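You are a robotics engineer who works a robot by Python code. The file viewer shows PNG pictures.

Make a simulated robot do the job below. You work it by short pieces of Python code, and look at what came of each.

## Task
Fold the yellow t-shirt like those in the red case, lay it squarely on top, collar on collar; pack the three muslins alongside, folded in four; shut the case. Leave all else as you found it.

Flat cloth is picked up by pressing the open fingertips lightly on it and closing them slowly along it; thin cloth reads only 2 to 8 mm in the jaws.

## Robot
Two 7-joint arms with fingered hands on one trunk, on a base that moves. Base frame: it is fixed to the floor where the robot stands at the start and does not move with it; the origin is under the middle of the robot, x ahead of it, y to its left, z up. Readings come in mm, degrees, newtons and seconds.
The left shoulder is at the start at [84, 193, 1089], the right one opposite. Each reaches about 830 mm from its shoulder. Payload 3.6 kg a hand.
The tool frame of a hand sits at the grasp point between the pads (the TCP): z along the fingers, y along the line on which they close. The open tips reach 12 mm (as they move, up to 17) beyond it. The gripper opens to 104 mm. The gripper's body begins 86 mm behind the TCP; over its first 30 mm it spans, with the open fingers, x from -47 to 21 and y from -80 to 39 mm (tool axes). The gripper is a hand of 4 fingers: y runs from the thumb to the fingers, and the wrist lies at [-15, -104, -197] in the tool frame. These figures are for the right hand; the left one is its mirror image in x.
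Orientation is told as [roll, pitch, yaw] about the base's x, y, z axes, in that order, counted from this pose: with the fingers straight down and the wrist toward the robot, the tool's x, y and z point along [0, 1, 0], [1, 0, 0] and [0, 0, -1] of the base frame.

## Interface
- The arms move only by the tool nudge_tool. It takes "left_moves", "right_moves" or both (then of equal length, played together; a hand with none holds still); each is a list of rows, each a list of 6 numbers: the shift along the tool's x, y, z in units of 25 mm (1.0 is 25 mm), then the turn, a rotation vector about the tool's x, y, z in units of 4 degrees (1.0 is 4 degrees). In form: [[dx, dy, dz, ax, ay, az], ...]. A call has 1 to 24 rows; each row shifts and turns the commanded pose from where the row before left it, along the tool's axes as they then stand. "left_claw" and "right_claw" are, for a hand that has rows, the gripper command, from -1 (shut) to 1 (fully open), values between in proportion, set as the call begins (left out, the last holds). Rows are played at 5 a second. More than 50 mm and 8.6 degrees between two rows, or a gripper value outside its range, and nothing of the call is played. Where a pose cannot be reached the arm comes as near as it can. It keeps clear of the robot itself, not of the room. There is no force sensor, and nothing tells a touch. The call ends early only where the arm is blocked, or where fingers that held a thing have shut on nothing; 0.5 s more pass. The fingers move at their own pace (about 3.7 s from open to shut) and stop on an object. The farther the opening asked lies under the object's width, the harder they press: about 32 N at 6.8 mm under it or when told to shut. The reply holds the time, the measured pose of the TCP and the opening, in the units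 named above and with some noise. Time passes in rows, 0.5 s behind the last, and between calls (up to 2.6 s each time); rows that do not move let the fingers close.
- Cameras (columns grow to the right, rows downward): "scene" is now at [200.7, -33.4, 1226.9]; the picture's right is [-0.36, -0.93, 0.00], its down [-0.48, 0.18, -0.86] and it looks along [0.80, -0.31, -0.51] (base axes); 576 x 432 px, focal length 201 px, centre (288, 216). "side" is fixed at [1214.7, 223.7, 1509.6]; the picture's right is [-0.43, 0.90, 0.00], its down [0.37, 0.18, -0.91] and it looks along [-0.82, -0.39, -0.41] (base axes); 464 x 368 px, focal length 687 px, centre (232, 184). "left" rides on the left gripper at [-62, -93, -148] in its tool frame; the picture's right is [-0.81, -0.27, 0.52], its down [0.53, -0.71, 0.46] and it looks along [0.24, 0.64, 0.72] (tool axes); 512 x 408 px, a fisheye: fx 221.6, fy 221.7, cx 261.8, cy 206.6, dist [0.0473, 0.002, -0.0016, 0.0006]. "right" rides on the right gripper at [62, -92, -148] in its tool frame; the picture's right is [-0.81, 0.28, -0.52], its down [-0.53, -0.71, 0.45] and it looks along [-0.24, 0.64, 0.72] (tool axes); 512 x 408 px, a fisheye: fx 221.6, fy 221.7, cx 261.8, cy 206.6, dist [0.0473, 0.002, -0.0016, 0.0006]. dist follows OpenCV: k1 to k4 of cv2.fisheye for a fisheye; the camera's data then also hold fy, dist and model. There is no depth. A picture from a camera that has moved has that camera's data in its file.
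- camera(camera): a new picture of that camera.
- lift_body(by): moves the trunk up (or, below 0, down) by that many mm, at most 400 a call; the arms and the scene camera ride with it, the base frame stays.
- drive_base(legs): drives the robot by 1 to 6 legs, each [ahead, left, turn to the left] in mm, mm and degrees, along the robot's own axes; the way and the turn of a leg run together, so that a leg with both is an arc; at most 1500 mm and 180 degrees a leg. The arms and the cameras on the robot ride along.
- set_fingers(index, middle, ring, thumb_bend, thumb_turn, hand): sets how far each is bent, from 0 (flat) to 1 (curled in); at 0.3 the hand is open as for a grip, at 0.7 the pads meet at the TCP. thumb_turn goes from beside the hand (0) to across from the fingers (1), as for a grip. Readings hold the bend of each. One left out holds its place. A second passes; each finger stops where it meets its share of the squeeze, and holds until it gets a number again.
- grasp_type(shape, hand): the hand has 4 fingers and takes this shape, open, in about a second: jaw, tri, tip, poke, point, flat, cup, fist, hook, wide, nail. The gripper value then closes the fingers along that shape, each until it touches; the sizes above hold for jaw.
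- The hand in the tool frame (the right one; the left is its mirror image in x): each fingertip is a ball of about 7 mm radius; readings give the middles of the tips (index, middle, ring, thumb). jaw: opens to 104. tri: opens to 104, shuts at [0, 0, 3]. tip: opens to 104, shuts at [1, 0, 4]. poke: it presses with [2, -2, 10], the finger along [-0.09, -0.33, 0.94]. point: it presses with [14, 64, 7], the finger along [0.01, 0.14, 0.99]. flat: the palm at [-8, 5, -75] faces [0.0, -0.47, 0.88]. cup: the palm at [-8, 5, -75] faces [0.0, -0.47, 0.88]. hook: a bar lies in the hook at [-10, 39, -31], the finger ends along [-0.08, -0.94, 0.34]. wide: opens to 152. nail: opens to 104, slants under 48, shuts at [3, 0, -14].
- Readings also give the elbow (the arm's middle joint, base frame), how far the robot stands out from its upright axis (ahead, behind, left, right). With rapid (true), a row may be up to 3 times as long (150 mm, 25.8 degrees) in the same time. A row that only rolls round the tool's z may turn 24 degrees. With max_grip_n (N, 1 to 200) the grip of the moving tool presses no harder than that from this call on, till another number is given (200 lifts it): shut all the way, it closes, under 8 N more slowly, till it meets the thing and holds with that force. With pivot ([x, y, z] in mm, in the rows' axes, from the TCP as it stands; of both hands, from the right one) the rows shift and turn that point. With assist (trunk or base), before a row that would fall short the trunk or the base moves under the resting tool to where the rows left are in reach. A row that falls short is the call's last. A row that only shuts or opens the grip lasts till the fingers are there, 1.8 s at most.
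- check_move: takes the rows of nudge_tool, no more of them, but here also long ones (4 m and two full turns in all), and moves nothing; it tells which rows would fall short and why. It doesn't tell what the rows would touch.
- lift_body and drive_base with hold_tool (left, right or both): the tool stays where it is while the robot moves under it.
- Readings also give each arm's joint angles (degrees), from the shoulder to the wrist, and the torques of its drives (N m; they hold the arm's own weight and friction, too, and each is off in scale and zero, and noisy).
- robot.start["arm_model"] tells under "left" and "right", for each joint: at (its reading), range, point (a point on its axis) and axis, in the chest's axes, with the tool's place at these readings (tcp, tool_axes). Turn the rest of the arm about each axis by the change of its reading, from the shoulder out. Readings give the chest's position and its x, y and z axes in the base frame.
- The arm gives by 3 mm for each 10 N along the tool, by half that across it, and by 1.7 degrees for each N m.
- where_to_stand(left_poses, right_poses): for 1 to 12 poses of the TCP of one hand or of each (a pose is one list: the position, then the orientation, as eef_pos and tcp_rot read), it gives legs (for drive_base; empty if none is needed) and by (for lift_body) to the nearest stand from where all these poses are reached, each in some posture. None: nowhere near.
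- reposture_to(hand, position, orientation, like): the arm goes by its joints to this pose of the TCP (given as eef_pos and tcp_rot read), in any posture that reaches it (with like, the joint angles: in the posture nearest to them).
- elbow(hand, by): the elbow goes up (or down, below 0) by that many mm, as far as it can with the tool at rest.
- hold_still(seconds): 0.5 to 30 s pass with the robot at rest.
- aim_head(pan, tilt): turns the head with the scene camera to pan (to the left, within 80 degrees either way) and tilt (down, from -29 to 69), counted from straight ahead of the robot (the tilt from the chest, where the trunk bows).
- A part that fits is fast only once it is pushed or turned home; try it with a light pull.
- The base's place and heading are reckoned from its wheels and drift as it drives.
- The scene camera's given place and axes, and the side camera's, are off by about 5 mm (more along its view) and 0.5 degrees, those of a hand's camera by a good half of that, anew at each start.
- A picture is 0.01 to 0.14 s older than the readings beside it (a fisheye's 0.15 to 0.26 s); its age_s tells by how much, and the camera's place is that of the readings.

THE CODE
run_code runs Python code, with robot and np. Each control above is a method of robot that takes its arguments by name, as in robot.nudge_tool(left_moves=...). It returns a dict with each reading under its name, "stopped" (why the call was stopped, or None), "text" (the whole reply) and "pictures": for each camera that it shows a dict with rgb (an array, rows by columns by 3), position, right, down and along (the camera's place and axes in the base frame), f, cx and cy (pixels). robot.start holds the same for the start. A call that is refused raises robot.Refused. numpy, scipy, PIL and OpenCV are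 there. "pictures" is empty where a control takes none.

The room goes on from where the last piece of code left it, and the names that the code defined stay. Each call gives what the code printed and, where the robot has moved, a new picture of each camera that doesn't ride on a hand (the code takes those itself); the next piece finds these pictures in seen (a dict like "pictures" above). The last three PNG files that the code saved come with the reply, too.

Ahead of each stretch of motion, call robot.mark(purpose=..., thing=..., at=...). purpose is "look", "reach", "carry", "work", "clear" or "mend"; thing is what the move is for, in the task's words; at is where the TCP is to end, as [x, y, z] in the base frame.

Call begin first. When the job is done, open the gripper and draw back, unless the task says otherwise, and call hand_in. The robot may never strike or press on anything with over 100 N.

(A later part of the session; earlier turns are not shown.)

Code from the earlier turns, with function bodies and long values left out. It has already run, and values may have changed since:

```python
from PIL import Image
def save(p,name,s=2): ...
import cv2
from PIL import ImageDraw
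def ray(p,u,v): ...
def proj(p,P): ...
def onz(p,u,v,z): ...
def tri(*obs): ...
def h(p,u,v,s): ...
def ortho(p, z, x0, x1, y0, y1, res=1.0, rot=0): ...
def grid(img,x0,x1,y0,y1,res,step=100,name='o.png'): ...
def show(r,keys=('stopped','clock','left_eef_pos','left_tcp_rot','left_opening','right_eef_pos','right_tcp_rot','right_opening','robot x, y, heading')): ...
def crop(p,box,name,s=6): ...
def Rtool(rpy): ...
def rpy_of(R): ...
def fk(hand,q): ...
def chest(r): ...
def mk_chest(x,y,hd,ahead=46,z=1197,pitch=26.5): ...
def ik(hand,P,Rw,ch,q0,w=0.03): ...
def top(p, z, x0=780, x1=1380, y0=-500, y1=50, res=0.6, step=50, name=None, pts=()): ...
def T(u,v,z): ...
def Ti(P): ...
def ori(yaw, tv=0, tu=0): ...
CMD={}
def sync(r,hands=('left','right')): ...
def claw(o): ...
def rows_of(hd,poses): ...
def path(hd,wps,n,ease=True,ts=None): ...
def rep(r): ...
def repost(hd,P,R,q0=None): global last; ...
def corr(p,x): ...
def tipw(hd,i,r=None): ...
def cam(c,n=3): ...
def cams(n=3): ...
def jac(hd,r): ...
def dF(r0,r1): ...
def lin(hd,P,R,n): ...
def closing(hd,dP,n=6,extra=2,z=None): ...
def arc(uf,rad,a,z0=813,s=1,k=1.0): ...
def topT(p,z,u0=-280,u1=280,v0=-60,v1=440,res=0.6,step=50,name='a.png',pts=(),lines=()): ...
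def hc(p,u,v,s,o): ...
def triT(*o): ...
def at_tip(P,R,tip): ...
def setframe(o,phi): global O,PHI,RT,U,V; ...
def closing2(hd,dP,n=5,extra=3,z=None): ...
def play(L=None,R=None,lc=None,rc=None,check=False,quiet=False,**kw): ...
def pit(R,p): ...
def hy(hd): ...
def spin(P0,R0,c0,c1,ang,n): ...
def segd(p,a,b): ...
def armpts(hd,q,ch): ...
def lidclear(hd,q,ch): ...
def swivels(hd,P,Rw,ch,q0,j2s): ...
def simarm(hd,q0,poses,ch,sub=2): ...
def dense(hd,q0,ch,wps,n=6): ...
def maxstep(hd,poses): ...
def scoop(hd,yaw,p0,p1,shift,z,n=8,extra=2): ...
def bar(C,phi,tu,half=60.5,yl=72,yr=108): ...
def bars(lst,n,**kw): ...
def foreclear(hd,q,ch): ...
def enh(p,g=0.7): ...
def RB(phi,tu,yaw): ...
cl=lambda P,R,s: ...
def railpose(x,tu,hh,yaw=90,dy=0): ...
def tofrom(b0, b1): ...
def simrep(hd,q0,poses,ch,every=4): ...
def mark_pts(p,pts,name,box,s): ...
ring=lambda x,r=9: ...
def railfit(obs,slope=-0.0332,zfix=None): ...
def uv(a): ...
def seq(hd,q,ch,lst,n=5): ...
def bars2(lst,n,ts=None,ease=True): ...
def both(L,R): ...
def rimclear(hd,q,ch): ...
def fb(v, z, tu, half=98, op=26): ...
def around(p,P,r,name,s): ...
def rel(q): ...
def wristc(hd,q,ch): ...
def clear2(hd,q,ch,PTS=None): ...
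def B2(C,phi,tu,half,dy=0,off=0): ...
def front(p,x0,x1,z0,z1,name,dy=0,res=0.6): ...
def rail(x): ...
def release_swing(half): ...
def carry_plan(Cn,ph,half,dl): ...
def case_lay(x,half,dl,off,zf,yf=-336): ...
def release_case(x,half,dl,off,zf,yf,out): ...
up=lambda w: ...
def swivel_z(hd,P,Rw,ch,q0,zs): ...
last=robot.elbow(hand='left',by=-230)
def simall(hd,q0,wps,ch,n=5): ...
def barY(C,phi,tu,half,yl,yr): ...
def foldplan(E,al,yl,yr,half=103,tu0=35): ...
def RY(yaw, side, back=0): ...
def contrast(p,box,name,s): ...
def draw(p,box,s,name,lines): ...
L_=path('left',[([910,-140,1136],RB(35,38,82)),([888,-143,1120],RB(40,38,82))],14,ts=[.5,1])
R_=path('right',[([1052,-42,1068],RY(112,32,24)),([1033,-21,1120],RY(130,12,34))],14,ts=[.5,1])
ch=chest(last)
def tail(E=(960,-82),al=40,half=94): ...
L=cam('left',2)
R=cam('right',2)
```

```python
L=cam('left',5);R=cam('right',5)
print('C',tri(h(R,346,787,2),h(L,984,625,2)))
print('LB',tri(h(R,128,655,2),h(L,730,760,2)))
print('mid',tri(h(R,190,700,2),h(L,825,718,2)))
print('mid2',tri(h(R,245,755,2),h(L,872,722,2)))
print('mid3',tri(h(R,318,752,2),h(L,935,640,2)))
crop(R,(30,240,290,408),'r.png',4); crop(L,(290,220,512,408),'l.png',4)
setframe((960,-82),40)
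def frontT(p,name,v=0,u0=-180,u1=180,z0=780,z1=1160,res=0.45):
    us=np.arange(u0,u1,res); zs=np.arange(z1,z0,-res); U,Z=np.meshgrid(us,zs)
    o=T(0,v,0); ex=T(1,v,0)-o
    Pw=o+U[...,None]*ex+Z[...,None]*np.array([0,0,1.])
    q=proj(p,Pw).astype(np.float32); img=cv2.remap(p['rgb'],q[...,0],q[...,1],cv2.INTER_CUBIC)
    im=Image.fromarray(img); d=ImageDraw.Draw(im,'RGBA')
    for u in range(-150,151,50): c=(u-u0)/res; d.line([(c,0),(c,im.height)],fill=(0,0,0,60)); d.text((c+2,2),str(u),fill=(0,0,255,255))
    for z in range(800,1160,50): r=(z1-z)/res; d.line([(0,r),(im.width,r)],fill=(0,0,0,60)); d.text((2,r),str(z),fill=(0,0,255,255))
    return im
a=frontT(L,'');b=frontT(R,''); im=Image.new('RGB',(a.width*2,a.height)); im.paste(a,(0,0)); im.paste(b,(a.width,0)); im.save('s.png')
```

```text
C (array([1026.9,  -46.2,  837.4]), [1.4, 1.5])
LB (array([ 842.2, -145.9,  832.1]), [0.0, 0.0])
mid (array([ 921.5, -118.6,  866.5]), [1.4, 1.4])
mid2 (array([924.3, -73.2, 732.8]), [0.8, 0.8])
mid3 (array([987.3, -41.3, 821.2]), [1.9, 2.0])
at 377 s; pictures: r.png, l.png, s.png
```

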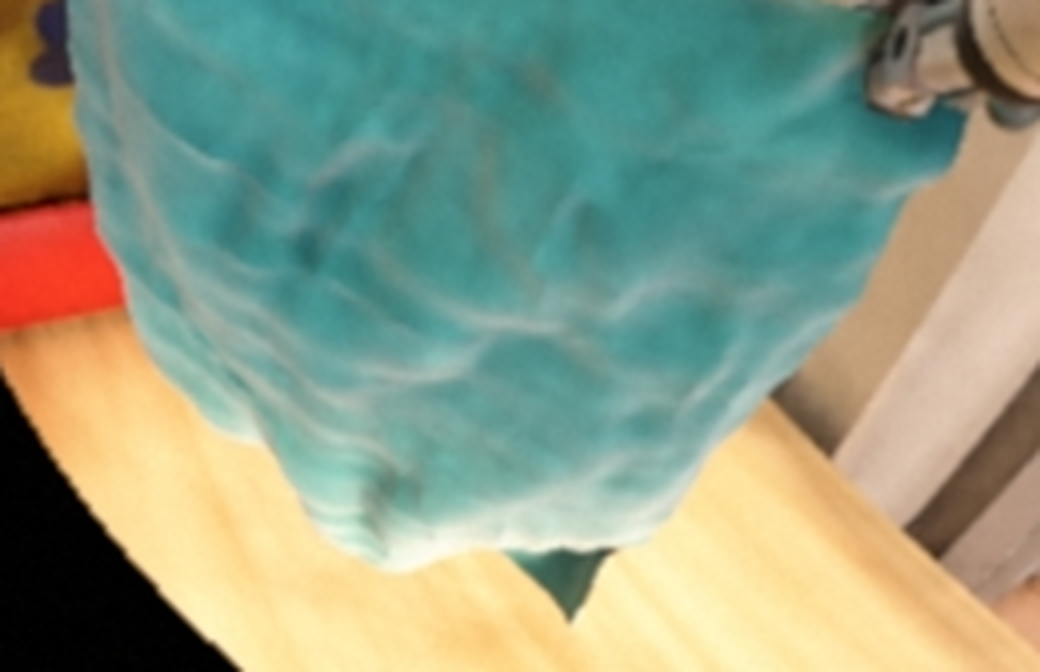

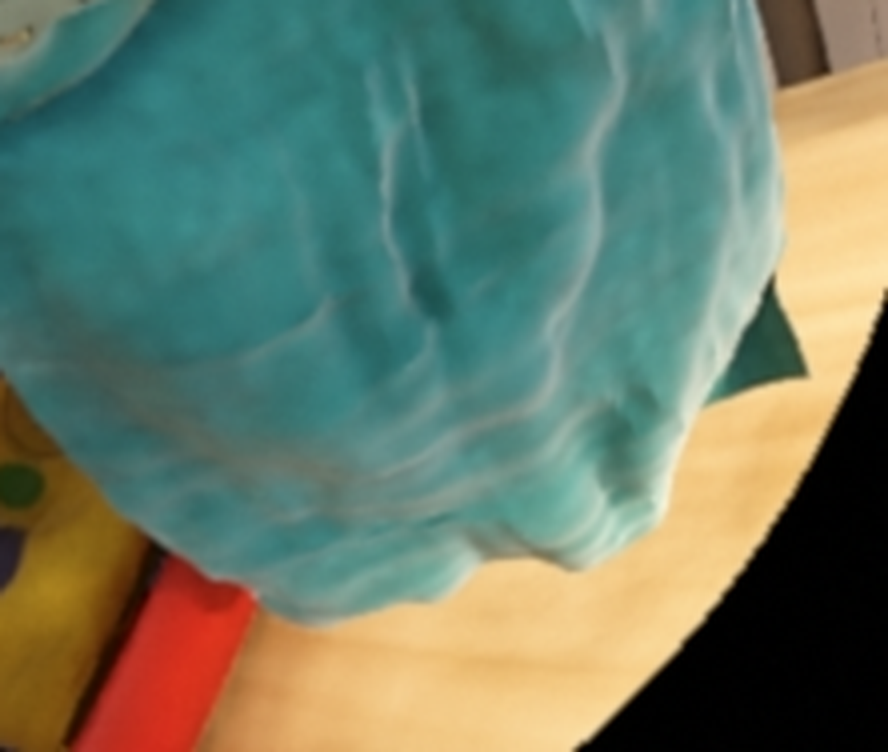

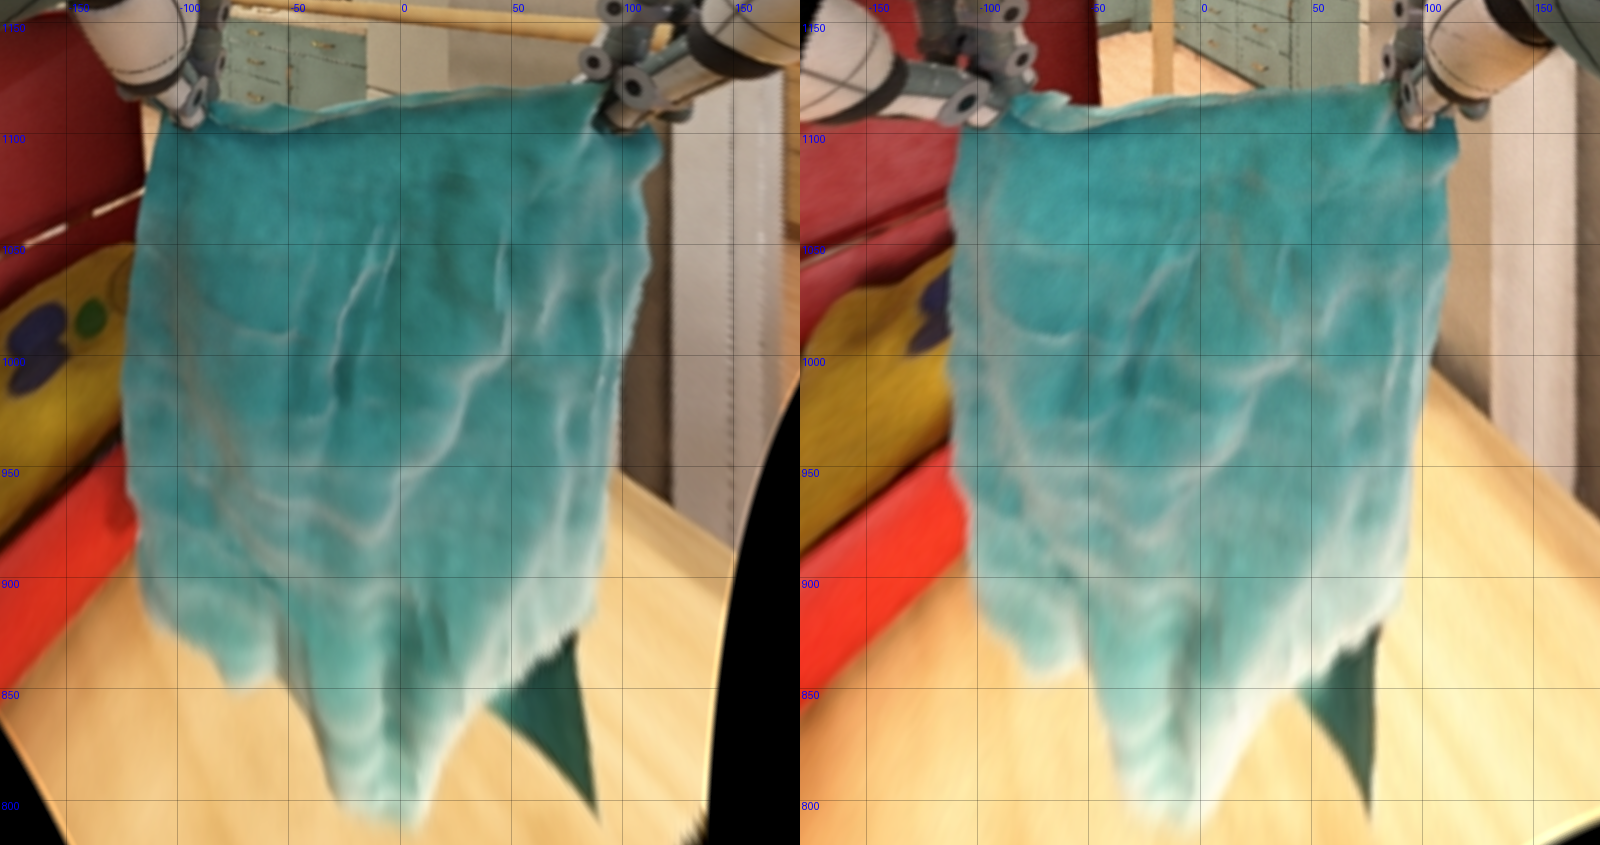

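```python
setframe((960,-82),40)
def FB(v,z,tu,half=94.5,yl=82,side=11,u=0,da=0):
    al=40+da; C=T(u,v,z); ex=np.r_[uv(al)[:2],0]
    return (C-half*ex,RB(al,tu,yl)),(C+half*ex,RY(al+90,side,tu))
pl=[(-30,1082,36,94.5,81),(-100,1055,32,95,77),(-155,1005,27,95,73),(-188,950,20,95,70)]
pl2=[(-160,935,17,95,72),(-110,885,13,95,76),(-68,825,10,95,80)]
W=[FB(*a) for a in pl+pl2]
ch=chest(last)
simall('left',last['left_joint angles'],[w[0] for w in W],ch)
simall('right',last['right_joint angles'],[w[1] for w in W],ch)
W=W[:4]
L_=path('left',[w[0] for w in W],20,ts=[.2,.48,.76,1]);R_=path('right',[w[1] for w in W],20,ts=[.2,.48,.76,1])
both(L_,R_); play(L_,R_,check=True)
```

```text
l 0 err 0.1 [  47.   -5.  -61.  118.  -56. -115.   45.] el [ 794. -415. 1006.] lid 272
   l 1 err 0.0 [  37.  -11.  -67.  119.  -64. -115.   42.] el [ 833. -465.  986.] lid 282
   l 2 err 0.0 [  30.  -11.  -73.  117.  -63. -115.   47.] el [ 839. -503.  974.] lid 316
   l 3 err 0.0 [  24.   -9.  -74.  114.  -58. -111.   54.] el [ 834. -534.  965.] lid 327
   l 4 err 0.0 [  24.   -7.  -68.  114.  -53. -108.   56.] el [ 823. -531.  964.] lid 319
   l 5 err 0.0 [  24.   -3.  -59.  108.  -45. -100.   62.] el [ 801. -528.  961.] lid 298
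   l 6 err 0.0 [ 25.  -2. -52.  97. -40. -90.  69.] el [ 789. -521.  961.] lid 284
   r 0 err 0.0 [ 126.   67. -130.  115.  143.   13.  -41.] el [1402. -354. 1294.] lid 
   r 1 err 0.0 [ 134.   78. -142.  122.  144.    7.  -49.] el [1434. -409. 1283.] lid 
   r 2 err 0.1 [ 134.   87. -147.  123.  159.    2.  -72.] el [1449. -449. 1260.] lid 
   r 3 err 0.5 [ 127.   86. -147.  120.  161.   -0.  -77.] el [1448. -447. 1256.] lid 
   r 4 err 0.0 [ 118.   78. -139.  116.  163.    2.  -75.] el [1432. -403. 1260.] lid 
   r 5 err 0.0 [ 102.   64. -127.  103.  164.    3.  -71.] el [1392. -340. 1236.] lid 
   r 6 err 0.0 [  91.   52. -119.   87.  164.    0.  -70.] el [1346. -303. 1192.] lid 
steps [17.3  1.6] [17.3  1.5] cam 96.0
left maxerr 0.2 fore 270 lid 270 q [  23.   -9.  -73.  114.  -58. -111.   54.] el [ 835. -537.  965.] j4min 114
right maxerr 1.6 fore 687 lid 512 q [ 127.   86. -146.  120.  149.   -0.  -65.] el [1448. -448. 1255.] j4min 111
right hand would fall short: row 18 (row 18: joint 3, 5 at its end (1 is at the shoulder); short by 10.0 mm and 2.0 degrees; another posture of the arm reaches the last pose; with assist the robot looks for a place from which the rows are in reach)
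left fingertips at the last pose, as now bent (base frame): [[1010.0, -280.0, 946.0], [996.0, -289.0, 948.0], [983.0, -297.0, 953.0], [1010.0, -291.0, 944.0]]
right fingertips at the last pose, as now bent (base frame): [[1146.0, -169.0, 949.0], [1159.0, -156.0, 945.0], [1175.0, -148.0, 944.0], [1157.0, -168.0, 944.0]]
at 377 s; pictures: scene, side
```

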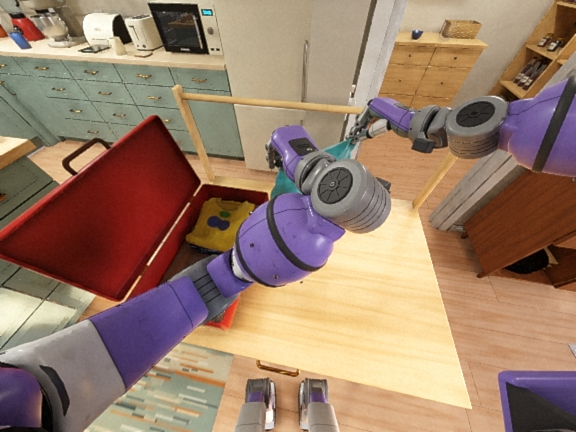

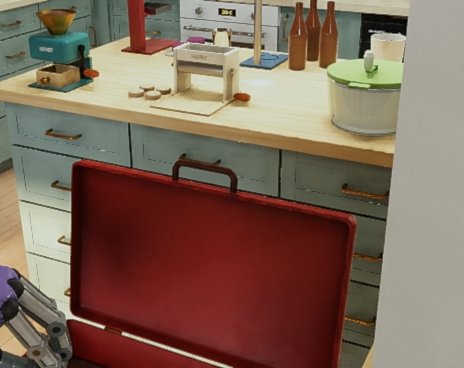

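```python
W=[FB(*a) for a in pl+pl2]
for z,q in zip([1300,1260,1220,1180,1150],swivel_z('right',*CMD['right'],ch,last['right_joint angles'],[1300,1260,1220,1180,1150])):
    print(z,q.round(),armpts('right',q,ch)[1].round())
    if z<=1220: simall('right',q,[w[1] for w in W],ch)
```

```text
1300 [ 133.   61. -131.  111.  164.    8.  -53.] [1383. -335. 1322.]
1260 [ 131.   61. -130.  110.  164.    8.  -54.] [1385. -336. 1319.]
1220 [ 130.   62. -129.  110.  164.    8.  -55.] [1386. -337. 1315.]
   r 0 err 0.0 [ 119.   69. -122.  115.  155.   11.  -55.] el [1406. -358. 1279.] lid 
   r 1 err 0.0 [ 128.   80. -135.  122.  158.    6.  -63.] el [1436. -412. 1275.] lid 
   r 2 err 0.1 [ 133.   87. -146.  123.  164.    2.  -77.] el [1449. -449. 1259.] lid 
   r 3 err 0.6 [ 126.   86. -146.  120.  159.   -0.  -75.] el [1448. -447. 1255.] lid 
   r 4 err 0.0 [ 118.   77. -139.  116.  161.    2.  -73.] el [1432. -403. 1261.] lid 
   r 5 err 0.0 [ 103.   64. -127.  103.  162.    3.  -69.] el [1391. -340. 1236.] lid 
   r 6 err 0.0 [  91.   52. -119.   87.  161.    0.  -67.] el [1346. -303. 1192.] lid 
1180 [ 129.   62. -127.  110.  164.    8.  -55.] [1387. -337. 1311.]
   r 0 err 0.0 [ 119.   69. -121.  115.  156.   11.  -56.] el [1406. -358. 1278.] lid 
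   r 1 err 0.0 [ 128.   80. -134.  122.  158.    6.  -64.] el [1436. -412. 1274.] lid 
   r 2 err 0.1 [ 134.   87. -147.  123.  160.    2.  -73.] el [1449. -449. 1260.] lid 
   r 3 err 0.5 [ 127.   86. -147.  120.  160.   -0.  -77.] el [1448. -447. 1256.] lid 
   r 4 err 0.0 [ 118.   77. -139.  116.  163.    2.  -75.] el [1432. -403. 1260.] lid 
   r 5 err 0.0 [ 102.   64. -127.  103.  164.    3.  -71.] el [1392. -340. 1236.] lid 
   r 6 err 0.0 [  91.   52. -119.   87.  164.    0.  -69.] el [1346. -303. 1192.] lid 
1150 [ 128.   63. -126.  110.  164.    8.  -56.] [1388. -338. 1309.]
   r 0 err 0.0 [ 118.   69. -121.  115.  157.   11.  -57.] el [1407. -358. 1278.] lid 
   r 1 err 0.0 [ 128.   80. -134.  122.  159.    6.  -65.] el [1436. -413. 1274.] lid 
   r 2 err 0.1 [ 134.   87. -147.  123.  161.    2.  -74.] el [1449. -449. 1259.] lid 
   r 3 err 0.5 [ 127.   86. -147.  120.  160.   -0.  -76.] el [1448. -447. 1256.] lid 
   r 4 err 0.0 [ 118.   77. -139.  116.  162.    2.  -74.] el [1432. -403. 1261.] lid 
   r 5 err 0.0 [ 102.   64. -127.  103.  163.    3.  -70.] el [1392. -340. 1236.] lid 
   r 6 err 0.0 [  91.   52. -119.   87.  163.    0.  -69.] el [1346. -303. 1192.] lid
at 377 s; pictures: none, as the robot has not moved
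```

```python
def FB(v,z,tu,half=94.5,yl=82,yr=90,side=11,u=0,da=0,tur=None):
    al=40+da; C=T(u,v,z); ex=np.r_[uv(al)[:2],0]
    return (C-half*ex,RB(al,tu,yl)),(C+half*ex,RY(al+yr,side,tu if tur is None else tur))
for yr,side,dt in[(100,14,-6),(105,12,-4),(108,15,-8)]:
    print(yr,side,dt)
    W=[FB(*a,yr=yr,side=side,tur=max(a[2]+dt,8)) for a in pl+pl2]
    simall('right',last['right_joint angles'],[w[1] for w in W],ch)
    W=W[:4]
    L_=path('left',[w[0] for w in W],20,ts=[.2,.48,.76,1]);R_=path('right',[w[1] for w in W],20,ts=[.2,.48,.76,1])
    both(L_,R_); play(L_,R_,check=True)
```

```text
100 14 -6
   r 0 err 0.0 [ 115.   67. -113.  104.  147.  -12.  -46.] el [1400. -348. 1275.] lid 
   r 1 err 0.0 [ 119.   77. -120.  112.  141.  -15.  -46.] el [1429. -398. 1271.] lid 
   r 2 err 0.0 [ 115.   84. -122.  114.  139.  -18.  -51.] el [1442. -429. 1259.] lid 
   r 3 err 0.2 [ 112.   83. -126.  112.  137.  -19.  -53.] el [1441. -427. 1254.] lid 
   r 4 err 0.1 [ 111.   75. -127.  107.  136.  -18.  -49.] el [1423. -387. 1256.] lid 
   r 5 err 0.0 [ 101.   61. -122.   94.  143.  -16.  -53.] el [1381. -328. 1232.] lid 
   r 6 err 0.0 [  86.   50. -110.   78.  148.  -18.  -61.] el [1338. -302. 1177.] lid 
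steps [17.3  1.6] [17.3  2.8] cam 105.0
left maxerr 0.2 fore 270 lid 270 q [  23.   -9.  -73.  114.  -58. -111.   54.] el [ 835. -537.  965.] j4min 114
right maxerr 0.2 fore 687 lid 512 q [ 111.   83. -125.  112.  137.  -19.  -53.] el [1441. -427. 1254.] j4min 104
every row is in reach
left fingertips at the last pose, as now bent (base frame): [[1010.0, -280.0, 946.0], [996.0, -289.0, 948.0], [983.0, -297.0, 953.0], [1010.0, -291.0, 944.0]]
right fingertips at the last pose, as now bent (base frame): [[1147.0, -170.0, 949.0], [1158.0, -155.0, 944.0], [1172.0, -145.0, 943.0], [1158.0, -168.0, 944.0]]
105 12 -4
   r 0 err 0.0 [ 104.   67. -100.  101.  148.  -18.  -54.] el [1401. -350. 1253.] lid 
   r 1 err 0.0 [ 104.   78. -103.  109.  145.  -21.  -55.] el [1430. -399. 1254.] lid 
   r 2 err 0.0 [  99.   84. -105.  112.  145.  -23.  -61.] el [1442. -430. 1250.] lid 
   r 3 err 0.2 [  96.   83. -109.  110.  140.  -23.  -62.] el [1442. -430. 1244.] lid 
   r 4 err 0.1 [  98.   76. -112.  106.  135.  -22.  -54.] el [1426. -394. 1240.] lid 
   r 5 err 0.0 [  94.   62. -112.   93.  136.  -21.  -54.] el [1384. -335. 1217.] lid 
   r 6 err 0.0 [  83.   50. -105.   76.  142.  -23.  -62.] el [1337. -304. 1170.] lid 
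steps [17.3  1.6] [17.3  3.7] cam 106.0
left maxerr 0.2 fore 270 lid 270 q [  23.   -9.  -73.  114.  -58. -111.   54.] el [ 835. -537.  965.] j4min 114
right maxerr 0.2 fore 687 lid 512 q [  95.   83. -108.  110.  140.  -23.  -61.] el [1442. -430. 1244.] j4min 102
every row is in reach
left fingertips at the last pose, as now bent (base frame): [[1010.0, -280.0, 946.0], [996.0, -289.0, 948.0], [983.0, -297.0, 953.0], [1010.0, -291.0, 944.0]]
right fingertips at the last pose, as now bent (base frame): [[1147.0, -171.0, 949.0], [1157.0, -155.0, 944.0], [1170.0, -143.0, 944.0], [1158.0, -167.0, 944.0]]
108 15 -8
   r 0 err 0.0 [ 109.   64. -105.   96.  151.  -26.  -53.] el [1391. -336. 1265.] lid 
   r 1 err 0.0 [ 110.   75. -109.  105.  146.  -28.  -53.] el [1422. -383. 1263.] lid 
   r 2 err 0.0 [ 107.   80. -112.  107.  144.  -30.  -57.] el [1436. -412. 1255.] lid 
   r 3 err 0.2 [ 104.   80. -116.  106.  139.  -30.  -58.] el [1435. -411. 1249.] lid 
   r 4 err 0.1 [ 104.   72. -117.  101.  138.  -29.  -54.] el [1417. -375. 1247.] lid 
   r 5 err 0.0 [  95.   60. -113.   88.  144.  -27.  -60.] el [1376. -325. 1218.] lid 
   r 6 err 0.0 [  84.   48. -106.   70.  150.  -30.  -69.] el [1327. -296. 1169.] lid 
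steps [17.3  1.6] [17.3  4.8] cam 108.0
left maxerr 0.2 fore 270 lid 270 q [  23.   -9.  -73.  114.  -58. -111.   54.] el [ 835. -537.  965.] j4min 114
right maxerr 0.2 fore 687 lid 512 q [ 103.   80. -115.  106.  139.  -30.  -58.] el [1435. -411. 1248.] j4min 96
every row is in reach
left fingertips at the last pose, as now bent (base frame): [[1010.0, -280.0, 946.0], [996.0, -289.0, 948.0], [983.0, -297.0, 953.0], [1010.0, -291.0, 944.0]]
right fingertips at the last pose, as now bent (base frame): [[1148.0, -171.0, 950.0], [1156.0, -155.0, 944.0], [1169.0, -142.0, 943.0], [1159.0, -167.0, 945.0]]
at 377 s; pictures: scene, side
```

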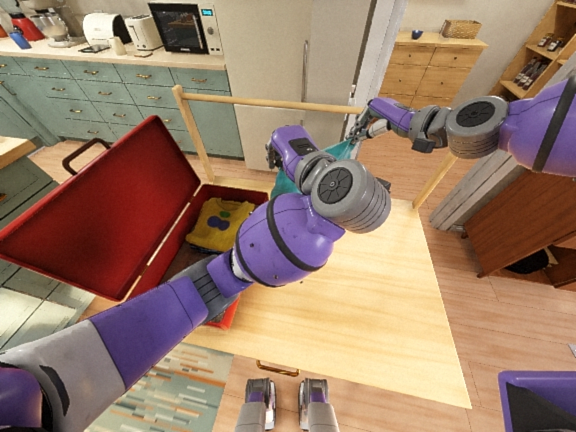

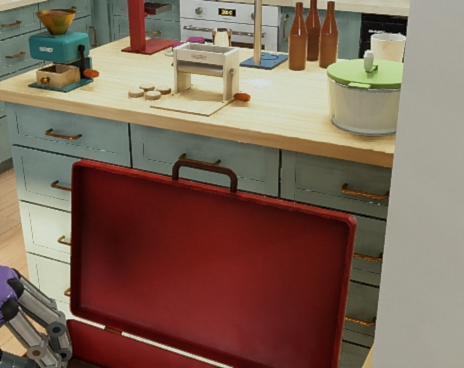

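```python
def FBx(v,z,tu,half=95,yl=75,**k): return FB(v,z,tu,half,yl,yr=100,side=14,tur=max(tu-6,8),**k)
W=[FBx(*a) for a in pl[:3]]
L_=path('left',[w[0] for w in W],16,ts=[.27,.63,1]);R_=path('right',[w[1] for w in W],16,ts=[.27,.63,1])
both(L_,R_)
robot.mark(purpose='work',thing='teal muslin',at=[float(x) for x in T(0,-155,1005).round()])
play(L_,R_)
S,L,R=cams(2)
save(enh(R),'r.png',2); save(enh(L),'l.png',2)
```

```text
steps [17.5  1.3] [17.5  2.9] cam 104.0
left maxerr 0.2 fore 270 lid 270 q [  29.  -11.  -72.  117.  -64. -114.   47.] el [ 840. -505.  973.] j4min 117
right maxerr 0.2 fore 687 lid 512 q [ 115.   84. -122.  114.  139.  -18.  -51.] el [1442. -429. 1259.] j4min 104
t=380.3 stopped=None
 left uvz=[ -95.4 -154.8 1004.6] err=[-0.4  0.2 -0.4] ang=0.1 open=0.0 q=[29.4, -10.5, -72.6, 116.9, -63.5, -114.4, 47.2] el=[-364. -245.  973.]
   tips=[[-5.4, 4.2, 5.8], [10.5, 1.1, 4.6], [27.0, -0.8, 0.5], [-1.3, -6.3, 3.5]] tq=[3.9, -8.95, 0.93, 4.65, -0.85, 0.62, 0.25]
 right uvz=[  95.2 -155.2 1005.8] err=[ 0.2 -0.2  0.8] ang=0.2 open=0.0 q=[103.8, 84.1, -110.0, 114.0, 135.2, -19.5, -47.2] el=[ 145. -579. 1253.]
   tips=[[7.8, 0.9, 3.8], [-10.8, 1.6, 4.4], [-28.4, -1.0, 1.2], [-2.3, -6.2, 4.5]] tq=[7.8, -0.86, 7.45, 1.36, 0.39, 0.4, -0.06] 
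 chest [959.0, -579.7, 1272.3] [963.4, -600.2, 97.9]
at 380 s; pictures: scene, side, r.png, l.png
```

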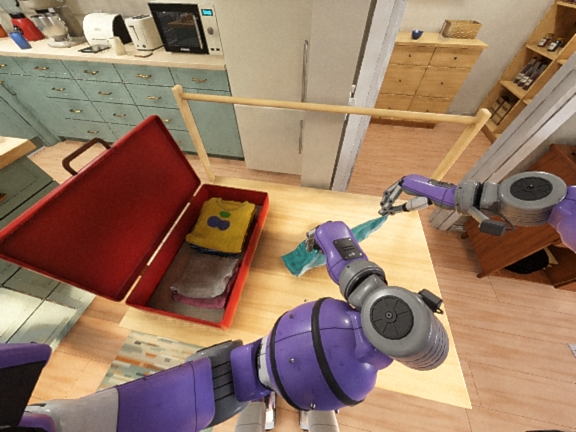

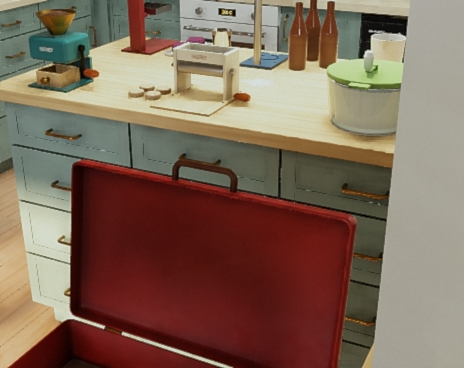

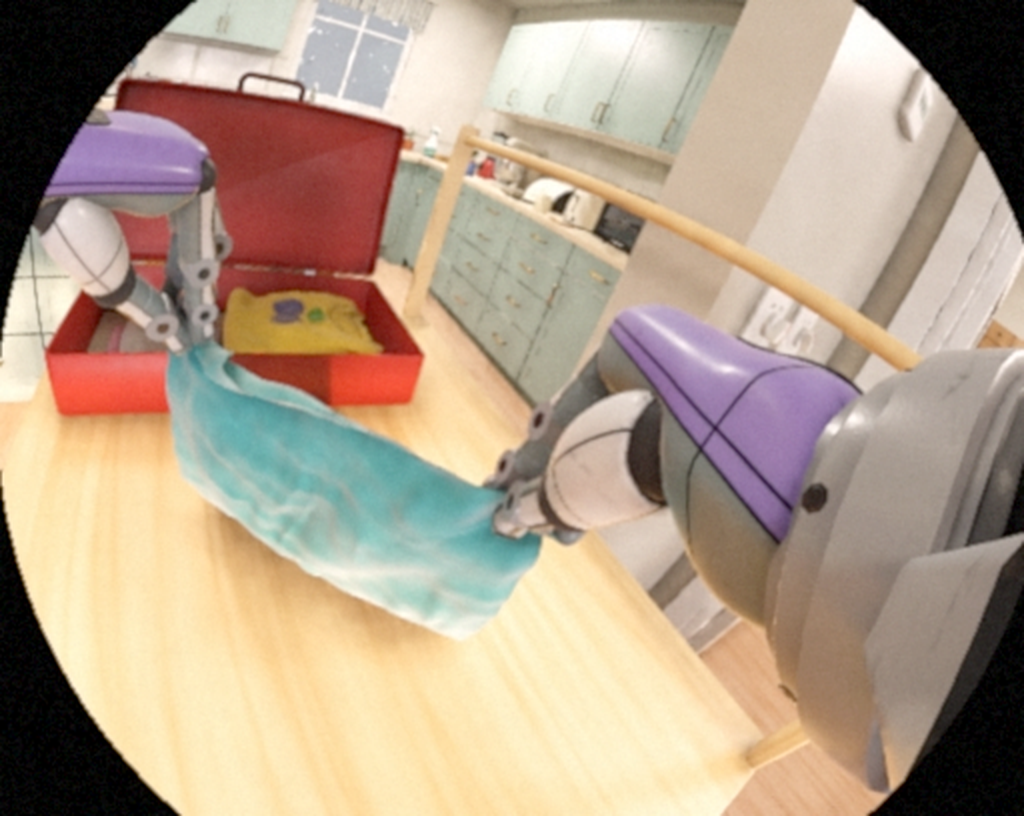

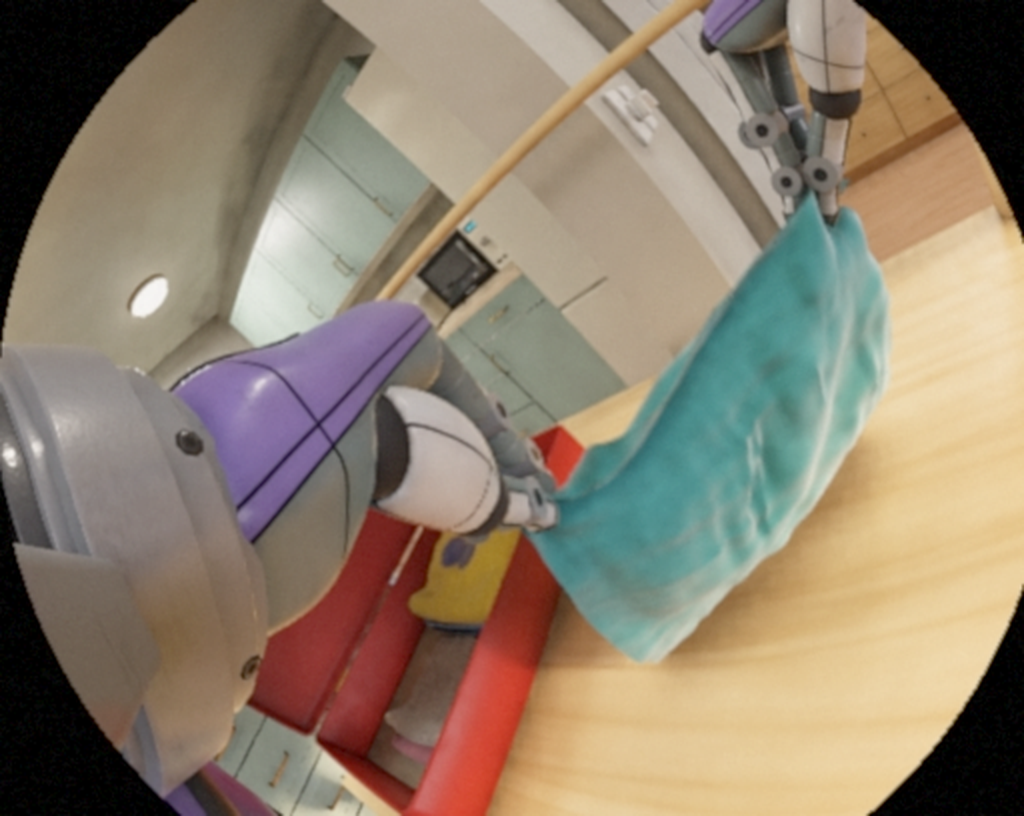

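```python
W=[FBx(-180,975,23,95,71),FBx(-190,945,19,95,70)]
L_=path('left',[w[0] for w in W],7);R_=path('right',[w[1] for w in W],7)
both(L_,R_)
robot.mark(purpose='work',thing='teal muslin',at=[float(x) for x in T(0,-190,945).round()])
play(L_,R_)
S,L,R=cams(3)
save(enh(R),'r.png',2); save(enh(L),'l.png',2)
topT(S,803,-200,200,-260,60,0.45,50,'s.png')
```

```text
steps [12.1  1.6] [12.1  1.5] cam 154.0
left maxerr 0.1 fore 329 lid 329 q [  23.   -9.  -73.  114.  -57. -111.   55.] el [ 834. -538.  965.] j4min 114
right maxerr 0.2 fore 687 lid 604 q [ 100.   83. -114.  111.  131.  -21.  -48.] el [1442. -429. 1247.] j4min 111
t=382.3 stopped=None
 left uvz=[ -95.5 -189.3  944.6] err=[-0.5  0.7 -0.4] ang=0.3 open=0.0 q=[28.3, -7.3, -76.1, 113.8, -52.5, -115.3, 57.9] el=[-382. -242.  968.]
   tips=[[-5.4, 4.2, 5.8], [10.5, 1.1, 4.6], [27.0, -0.8, 0.5], [-1.3, -6.3, 3.5]] tq=[3.66, -8.6, 0.88, 5.19, -0.92, 0.5, 0.25]
 right uvz=[  94.9 -189.8  945.6] err=[-0.1  0.2  0.6] ang=0.2 open=0.0 q=[100.2, 83.1, -113.8, 111.6, 130.1, -20.7, -47.1] el=[ 146. -576. 1247.]
   tips=[[7.8, 0.9, 3.8], [-11.0, 3.0, 5.8], [-28.4, -1.0, 1.2], [-2.3, -6.2, 4.5]] tq=[7.23, 0.04, 7.35, 1.32, 0.45, 0.4, -0.07] 
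 chest [958.9, -579.6, 1272.2] [963.4, -600.2, 97.9]
at 382 s; pictures: scene, side, r.png, l.png, s.png
```

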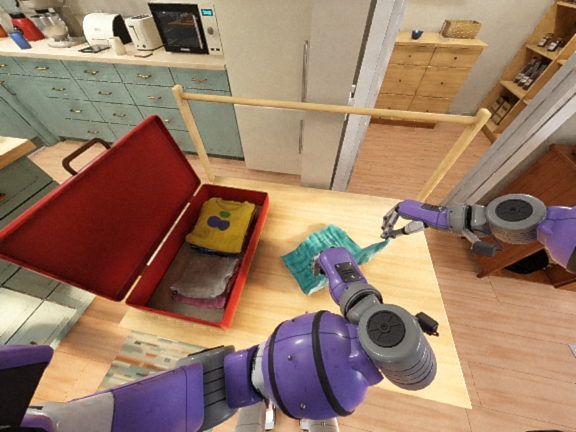

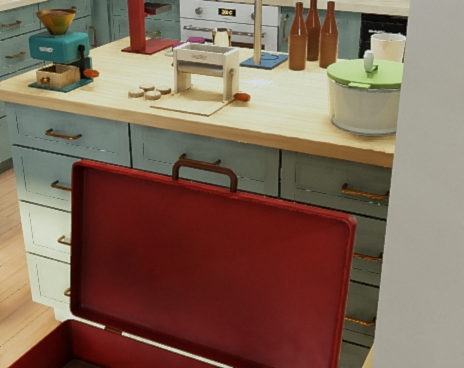

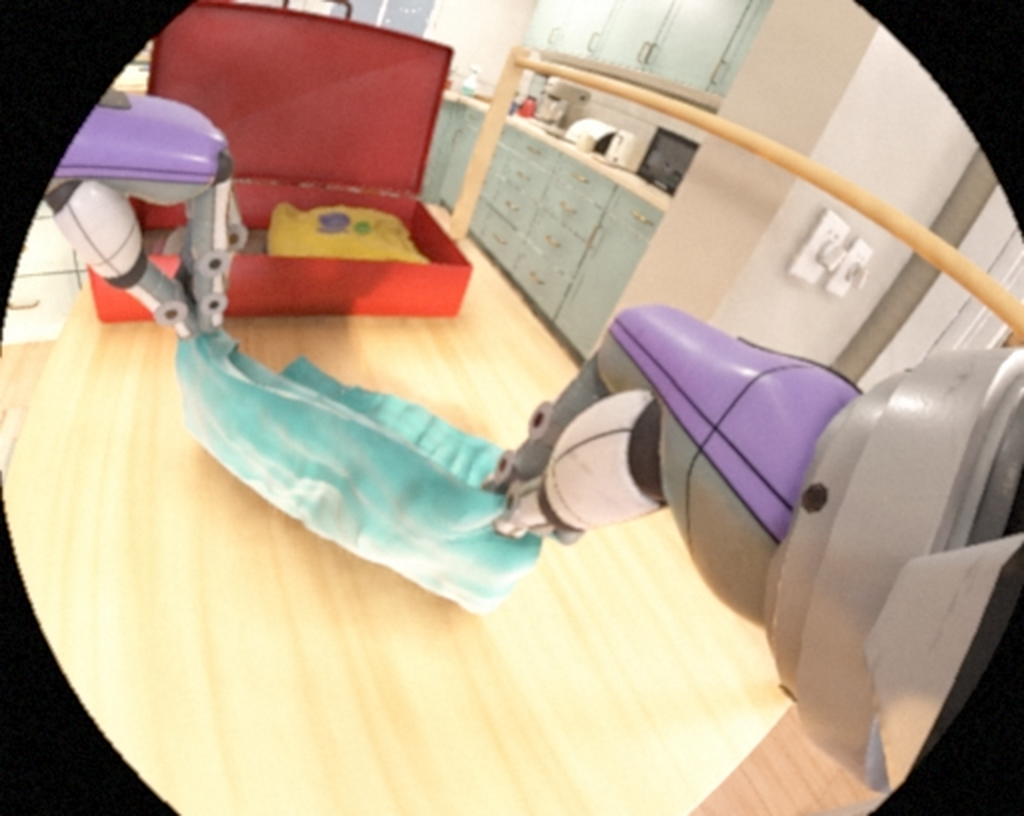

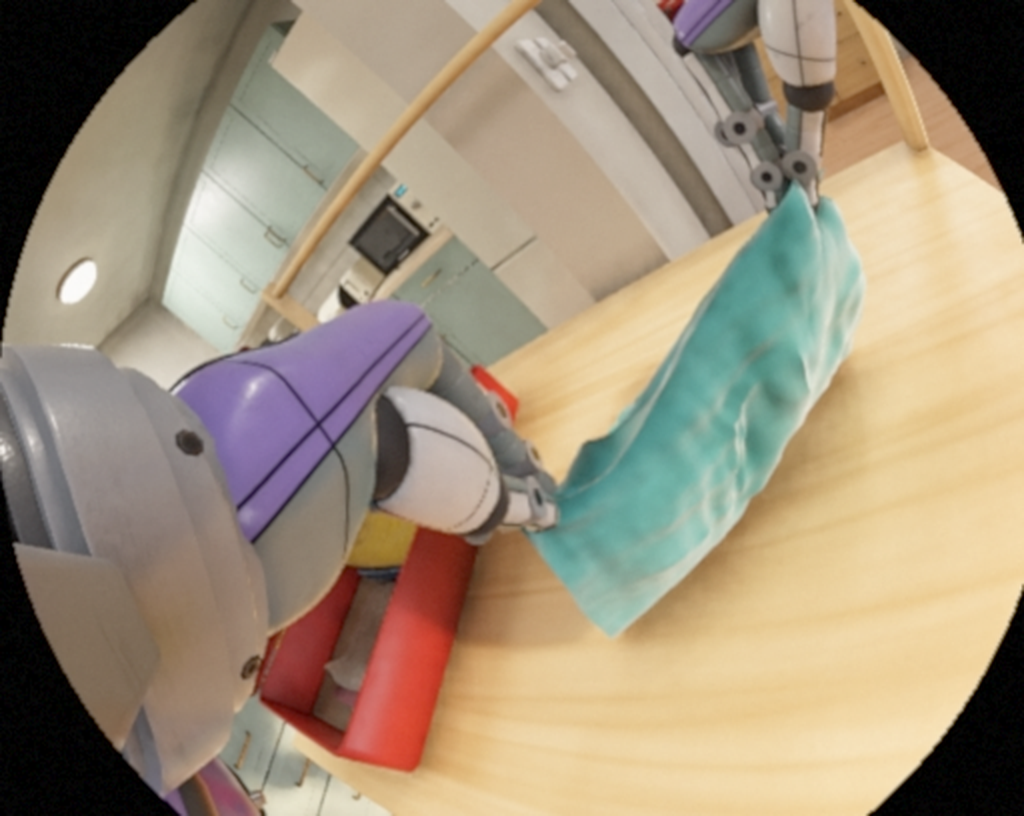

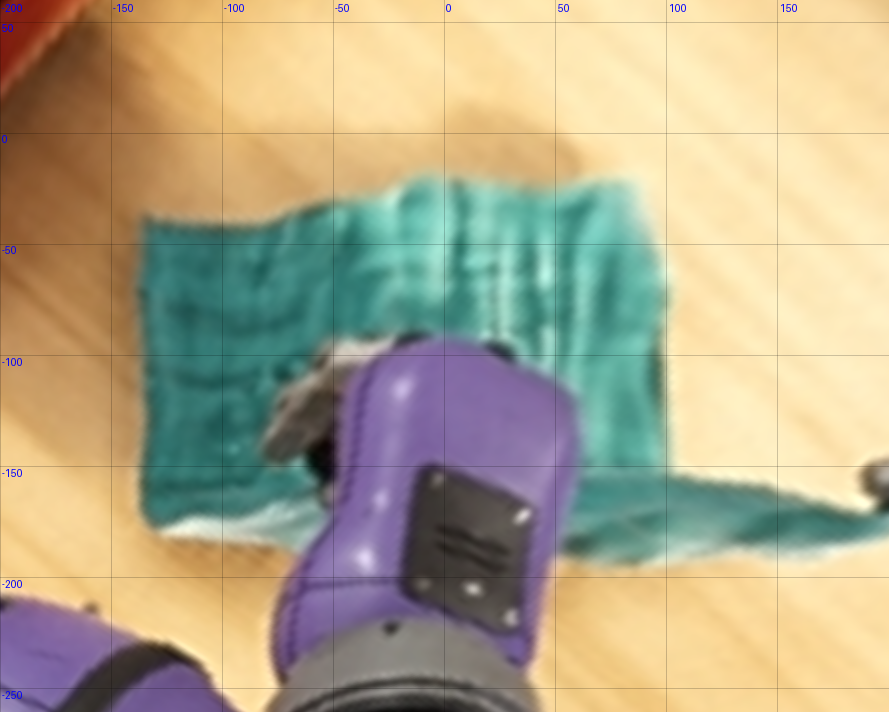

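```python
W=[FBx(-150,927,18,95,72,u=-8,da=1),FBx(-100,893,15,95,75,u=-17,da=3),FBx(-62,842,12,95,78,u=-22,da=5)]
L_=path('left',[w[0] for w in W],15);R_=path('right',[w[1] for w in W],15)
both(L_,R_)
robot.mark(purpose='work',thing='teal muslin',at=[float(x) for x in T(-22,-62,842).round()])
play(L_,R_)
S,L,R=cams(3)
topT(enh(R),805,-200,200,-260,60,0.45,50,'r.png'); topT(enh(L),805,-200,200,-260,60,0.45,50,'l.png')
topT(S,803,-200,200,-260,60,0.45,50,'s.png')
```

```text
steps [13.8  1.4] [14.8  0.9] cam 143.0
left maxerr 0.2 fore 263 lid 263 q [ 28.   2. -57. 103. -39. -98.  73.] el [ 768. -515.  962.] j4min 103
right maxerr 0.1 fore 651 lid 496 q [  86.   49. -106.   79.  137.  -22.  -53.] el [1332. -297. 1177.] j4min 79
t=385.9 stopped=None
 left uvz=[-116.5  -69.1  841.5] err=[ 0.2  1.2 -0.5] ang=0.1 open=0.0 q=[26.5, 1.5, -56.1, 102.4, -40.3, -97.3, 71.5] el=[-426. -215.  961.]
   tips=[[-5.9, 4.5, 5.1], [10.5, 1.1, 4.6], [27.0, -0.8, 0.5], [-1.3, -6.3, 3.5]] tq=[5.52, -5.84, 0.69, 5.83, -0.98, 0.19, 0.29]
 right uvz=[ 72.4 -53.7 842.6] err=[-0.2  0.   0.6] ang=0.2 open=0.0 q=[85.7, 48.9, -105.5, 78.9, 137.0, -22.4, -53.0] el=[ 147. -404. 1177.]
   tips=[[7.8, 0.9, 3.8], [-11.0, 3.0, 5.8], [-28.4, -1.0, 1.2], [-2.3, -6.2, 4.5]] tq=[13.43, 1.53, 6.8, 1.19, 0.35, 0.39, -0.04] 
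 chest [958.9, -579.6, 1272.3] [963.4, -600.2, 97.9]
at 386 s; pictures: scene, side, r.png, l.png, s.png
```

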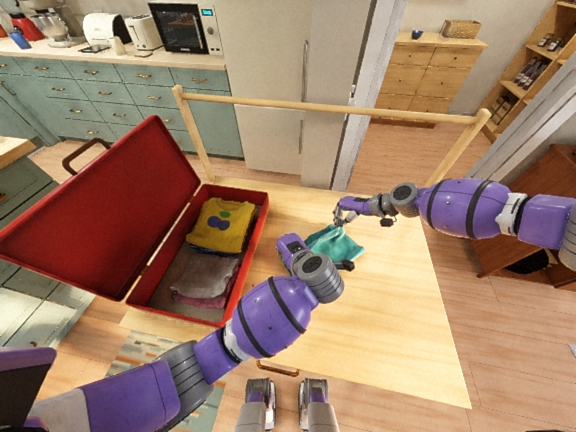

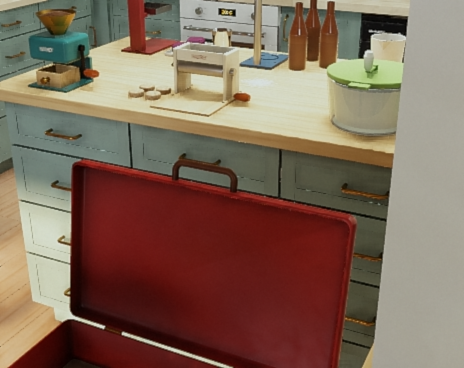

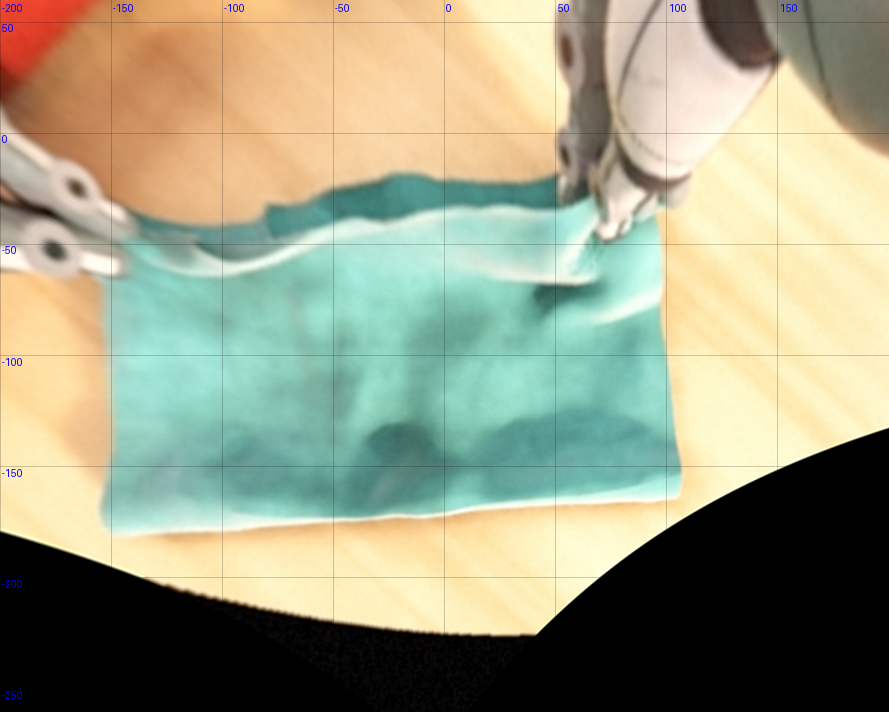

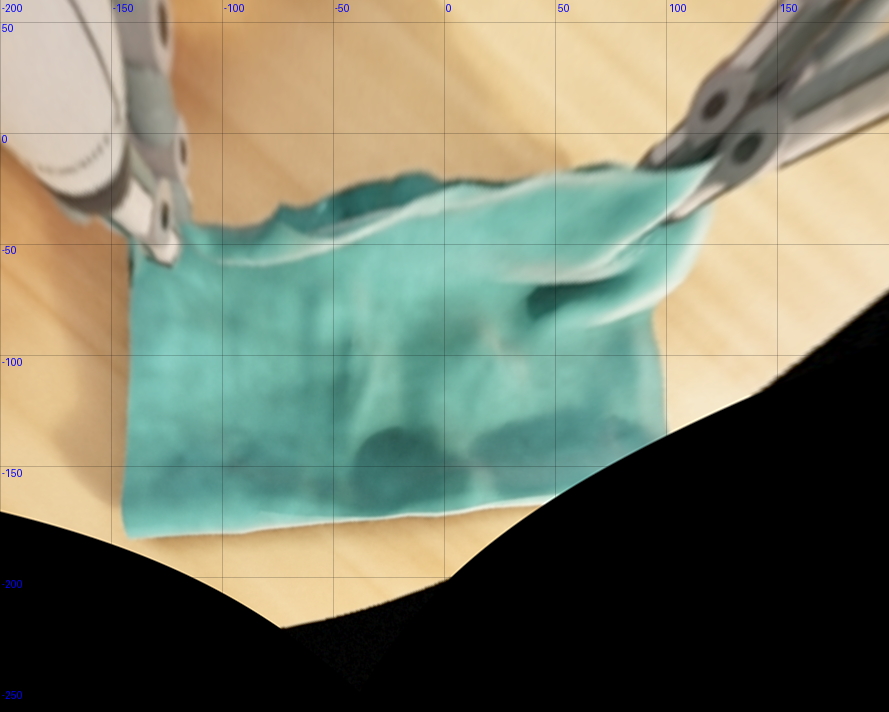

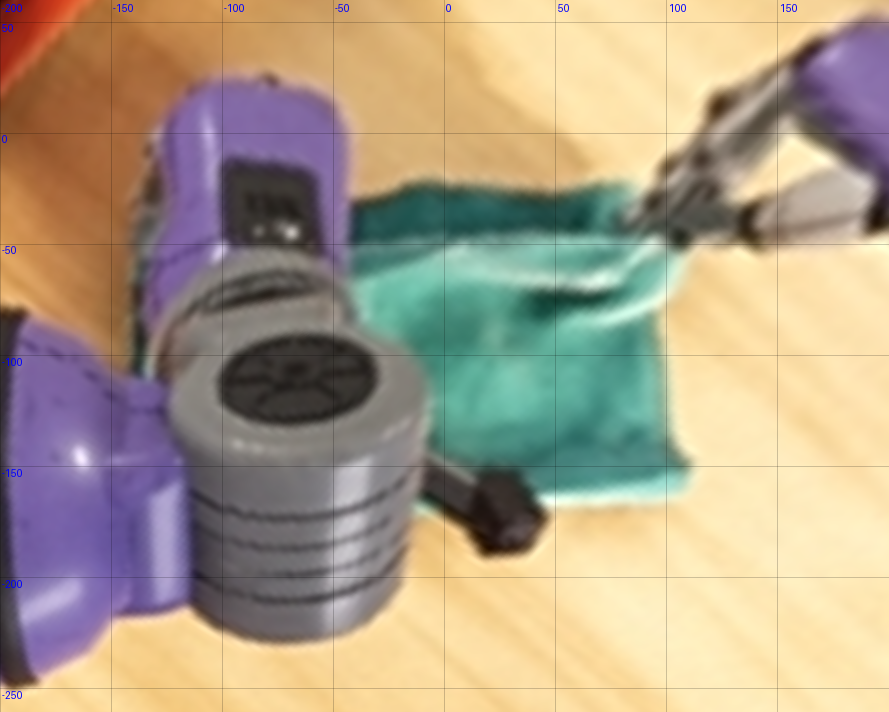

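```python
def two(Lp,Rp,tu):
    return (T(*Lp),RB(45,tu,80)),(T(*Rp),RY(145,10,8))
w=two((-117,-58,819),(76,-39,821),10)
L1=path('left',[w[0]],5);R1=path('right',[w[1]],5)
both(L1,R1)
robot.mark(purpose='work',thing='teal muslin',at=[float(x) for x in T(-20,-48,820).round()])
play(L1,R1)
S,L,R=cams(3)
topT(enh(R),808,-200,200,-260,60,0.45,50,'r.png'); topT(enh(L),808,-200,200,-260,60,0.45,50,'l.png')
```

```text
steps [6.5 0.7] [6.4 1. ] cam 133.0
left maxerr 0.1 fore 268 lid 268 q [ 27.   1. -54.  98. -38. -94.  74.] el [ 771. -518.  961.] j4min 98
right maxerr 0.1 fore 633 lid 489 q [  84.   45. -106.   75.  135.  -19.  -54.] el [1316. -290. 1165.] j4min 75
t=387.3 stopped=None
 left uvz=[-117.   -56.7  818.7] err=[ 0.   1.3 -0.3] ang=0.4 open=0.0 q=[26.9, 2.0, -54.2, 98.2, -37.6, -94.0, 74.9] el=[-427. -210.  962.]
   tips=[[-5.9, 4.5, 5.1], [10.5, 1.1, 4.6], [27.0, -0.8, 0.5], [-1.3, -6.3, 3.5]] tq=[5.73, -4.83, 1.12, 5.75, -0.8, 0.26, 0.27]
 right uvz=[ 75.8 -38.8 821.9] err=[-0.2  0.2  0.9] ang=0.2 open=0.0 q=[83.8, 45.3, -105.5, 75.0, 134.8, -19.3, -54.0] el=[ 139. -388. 1165.]
   tips=[[7.8, 0.9, 3.8], [-11.0, 3.0, 5.8], [-28.4, -1.0, 1.2], [-2.3, -6.2, 4.5]] tq=[13.99, 1.6, 6.55, 1.04, 0.31, 0.46, -0.06] 
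 chest [958.8, -579.8, 1272.7] [963.4, -600.2, 97.9]
at 387 s; pictures: scene, side, r.png, l.png
```

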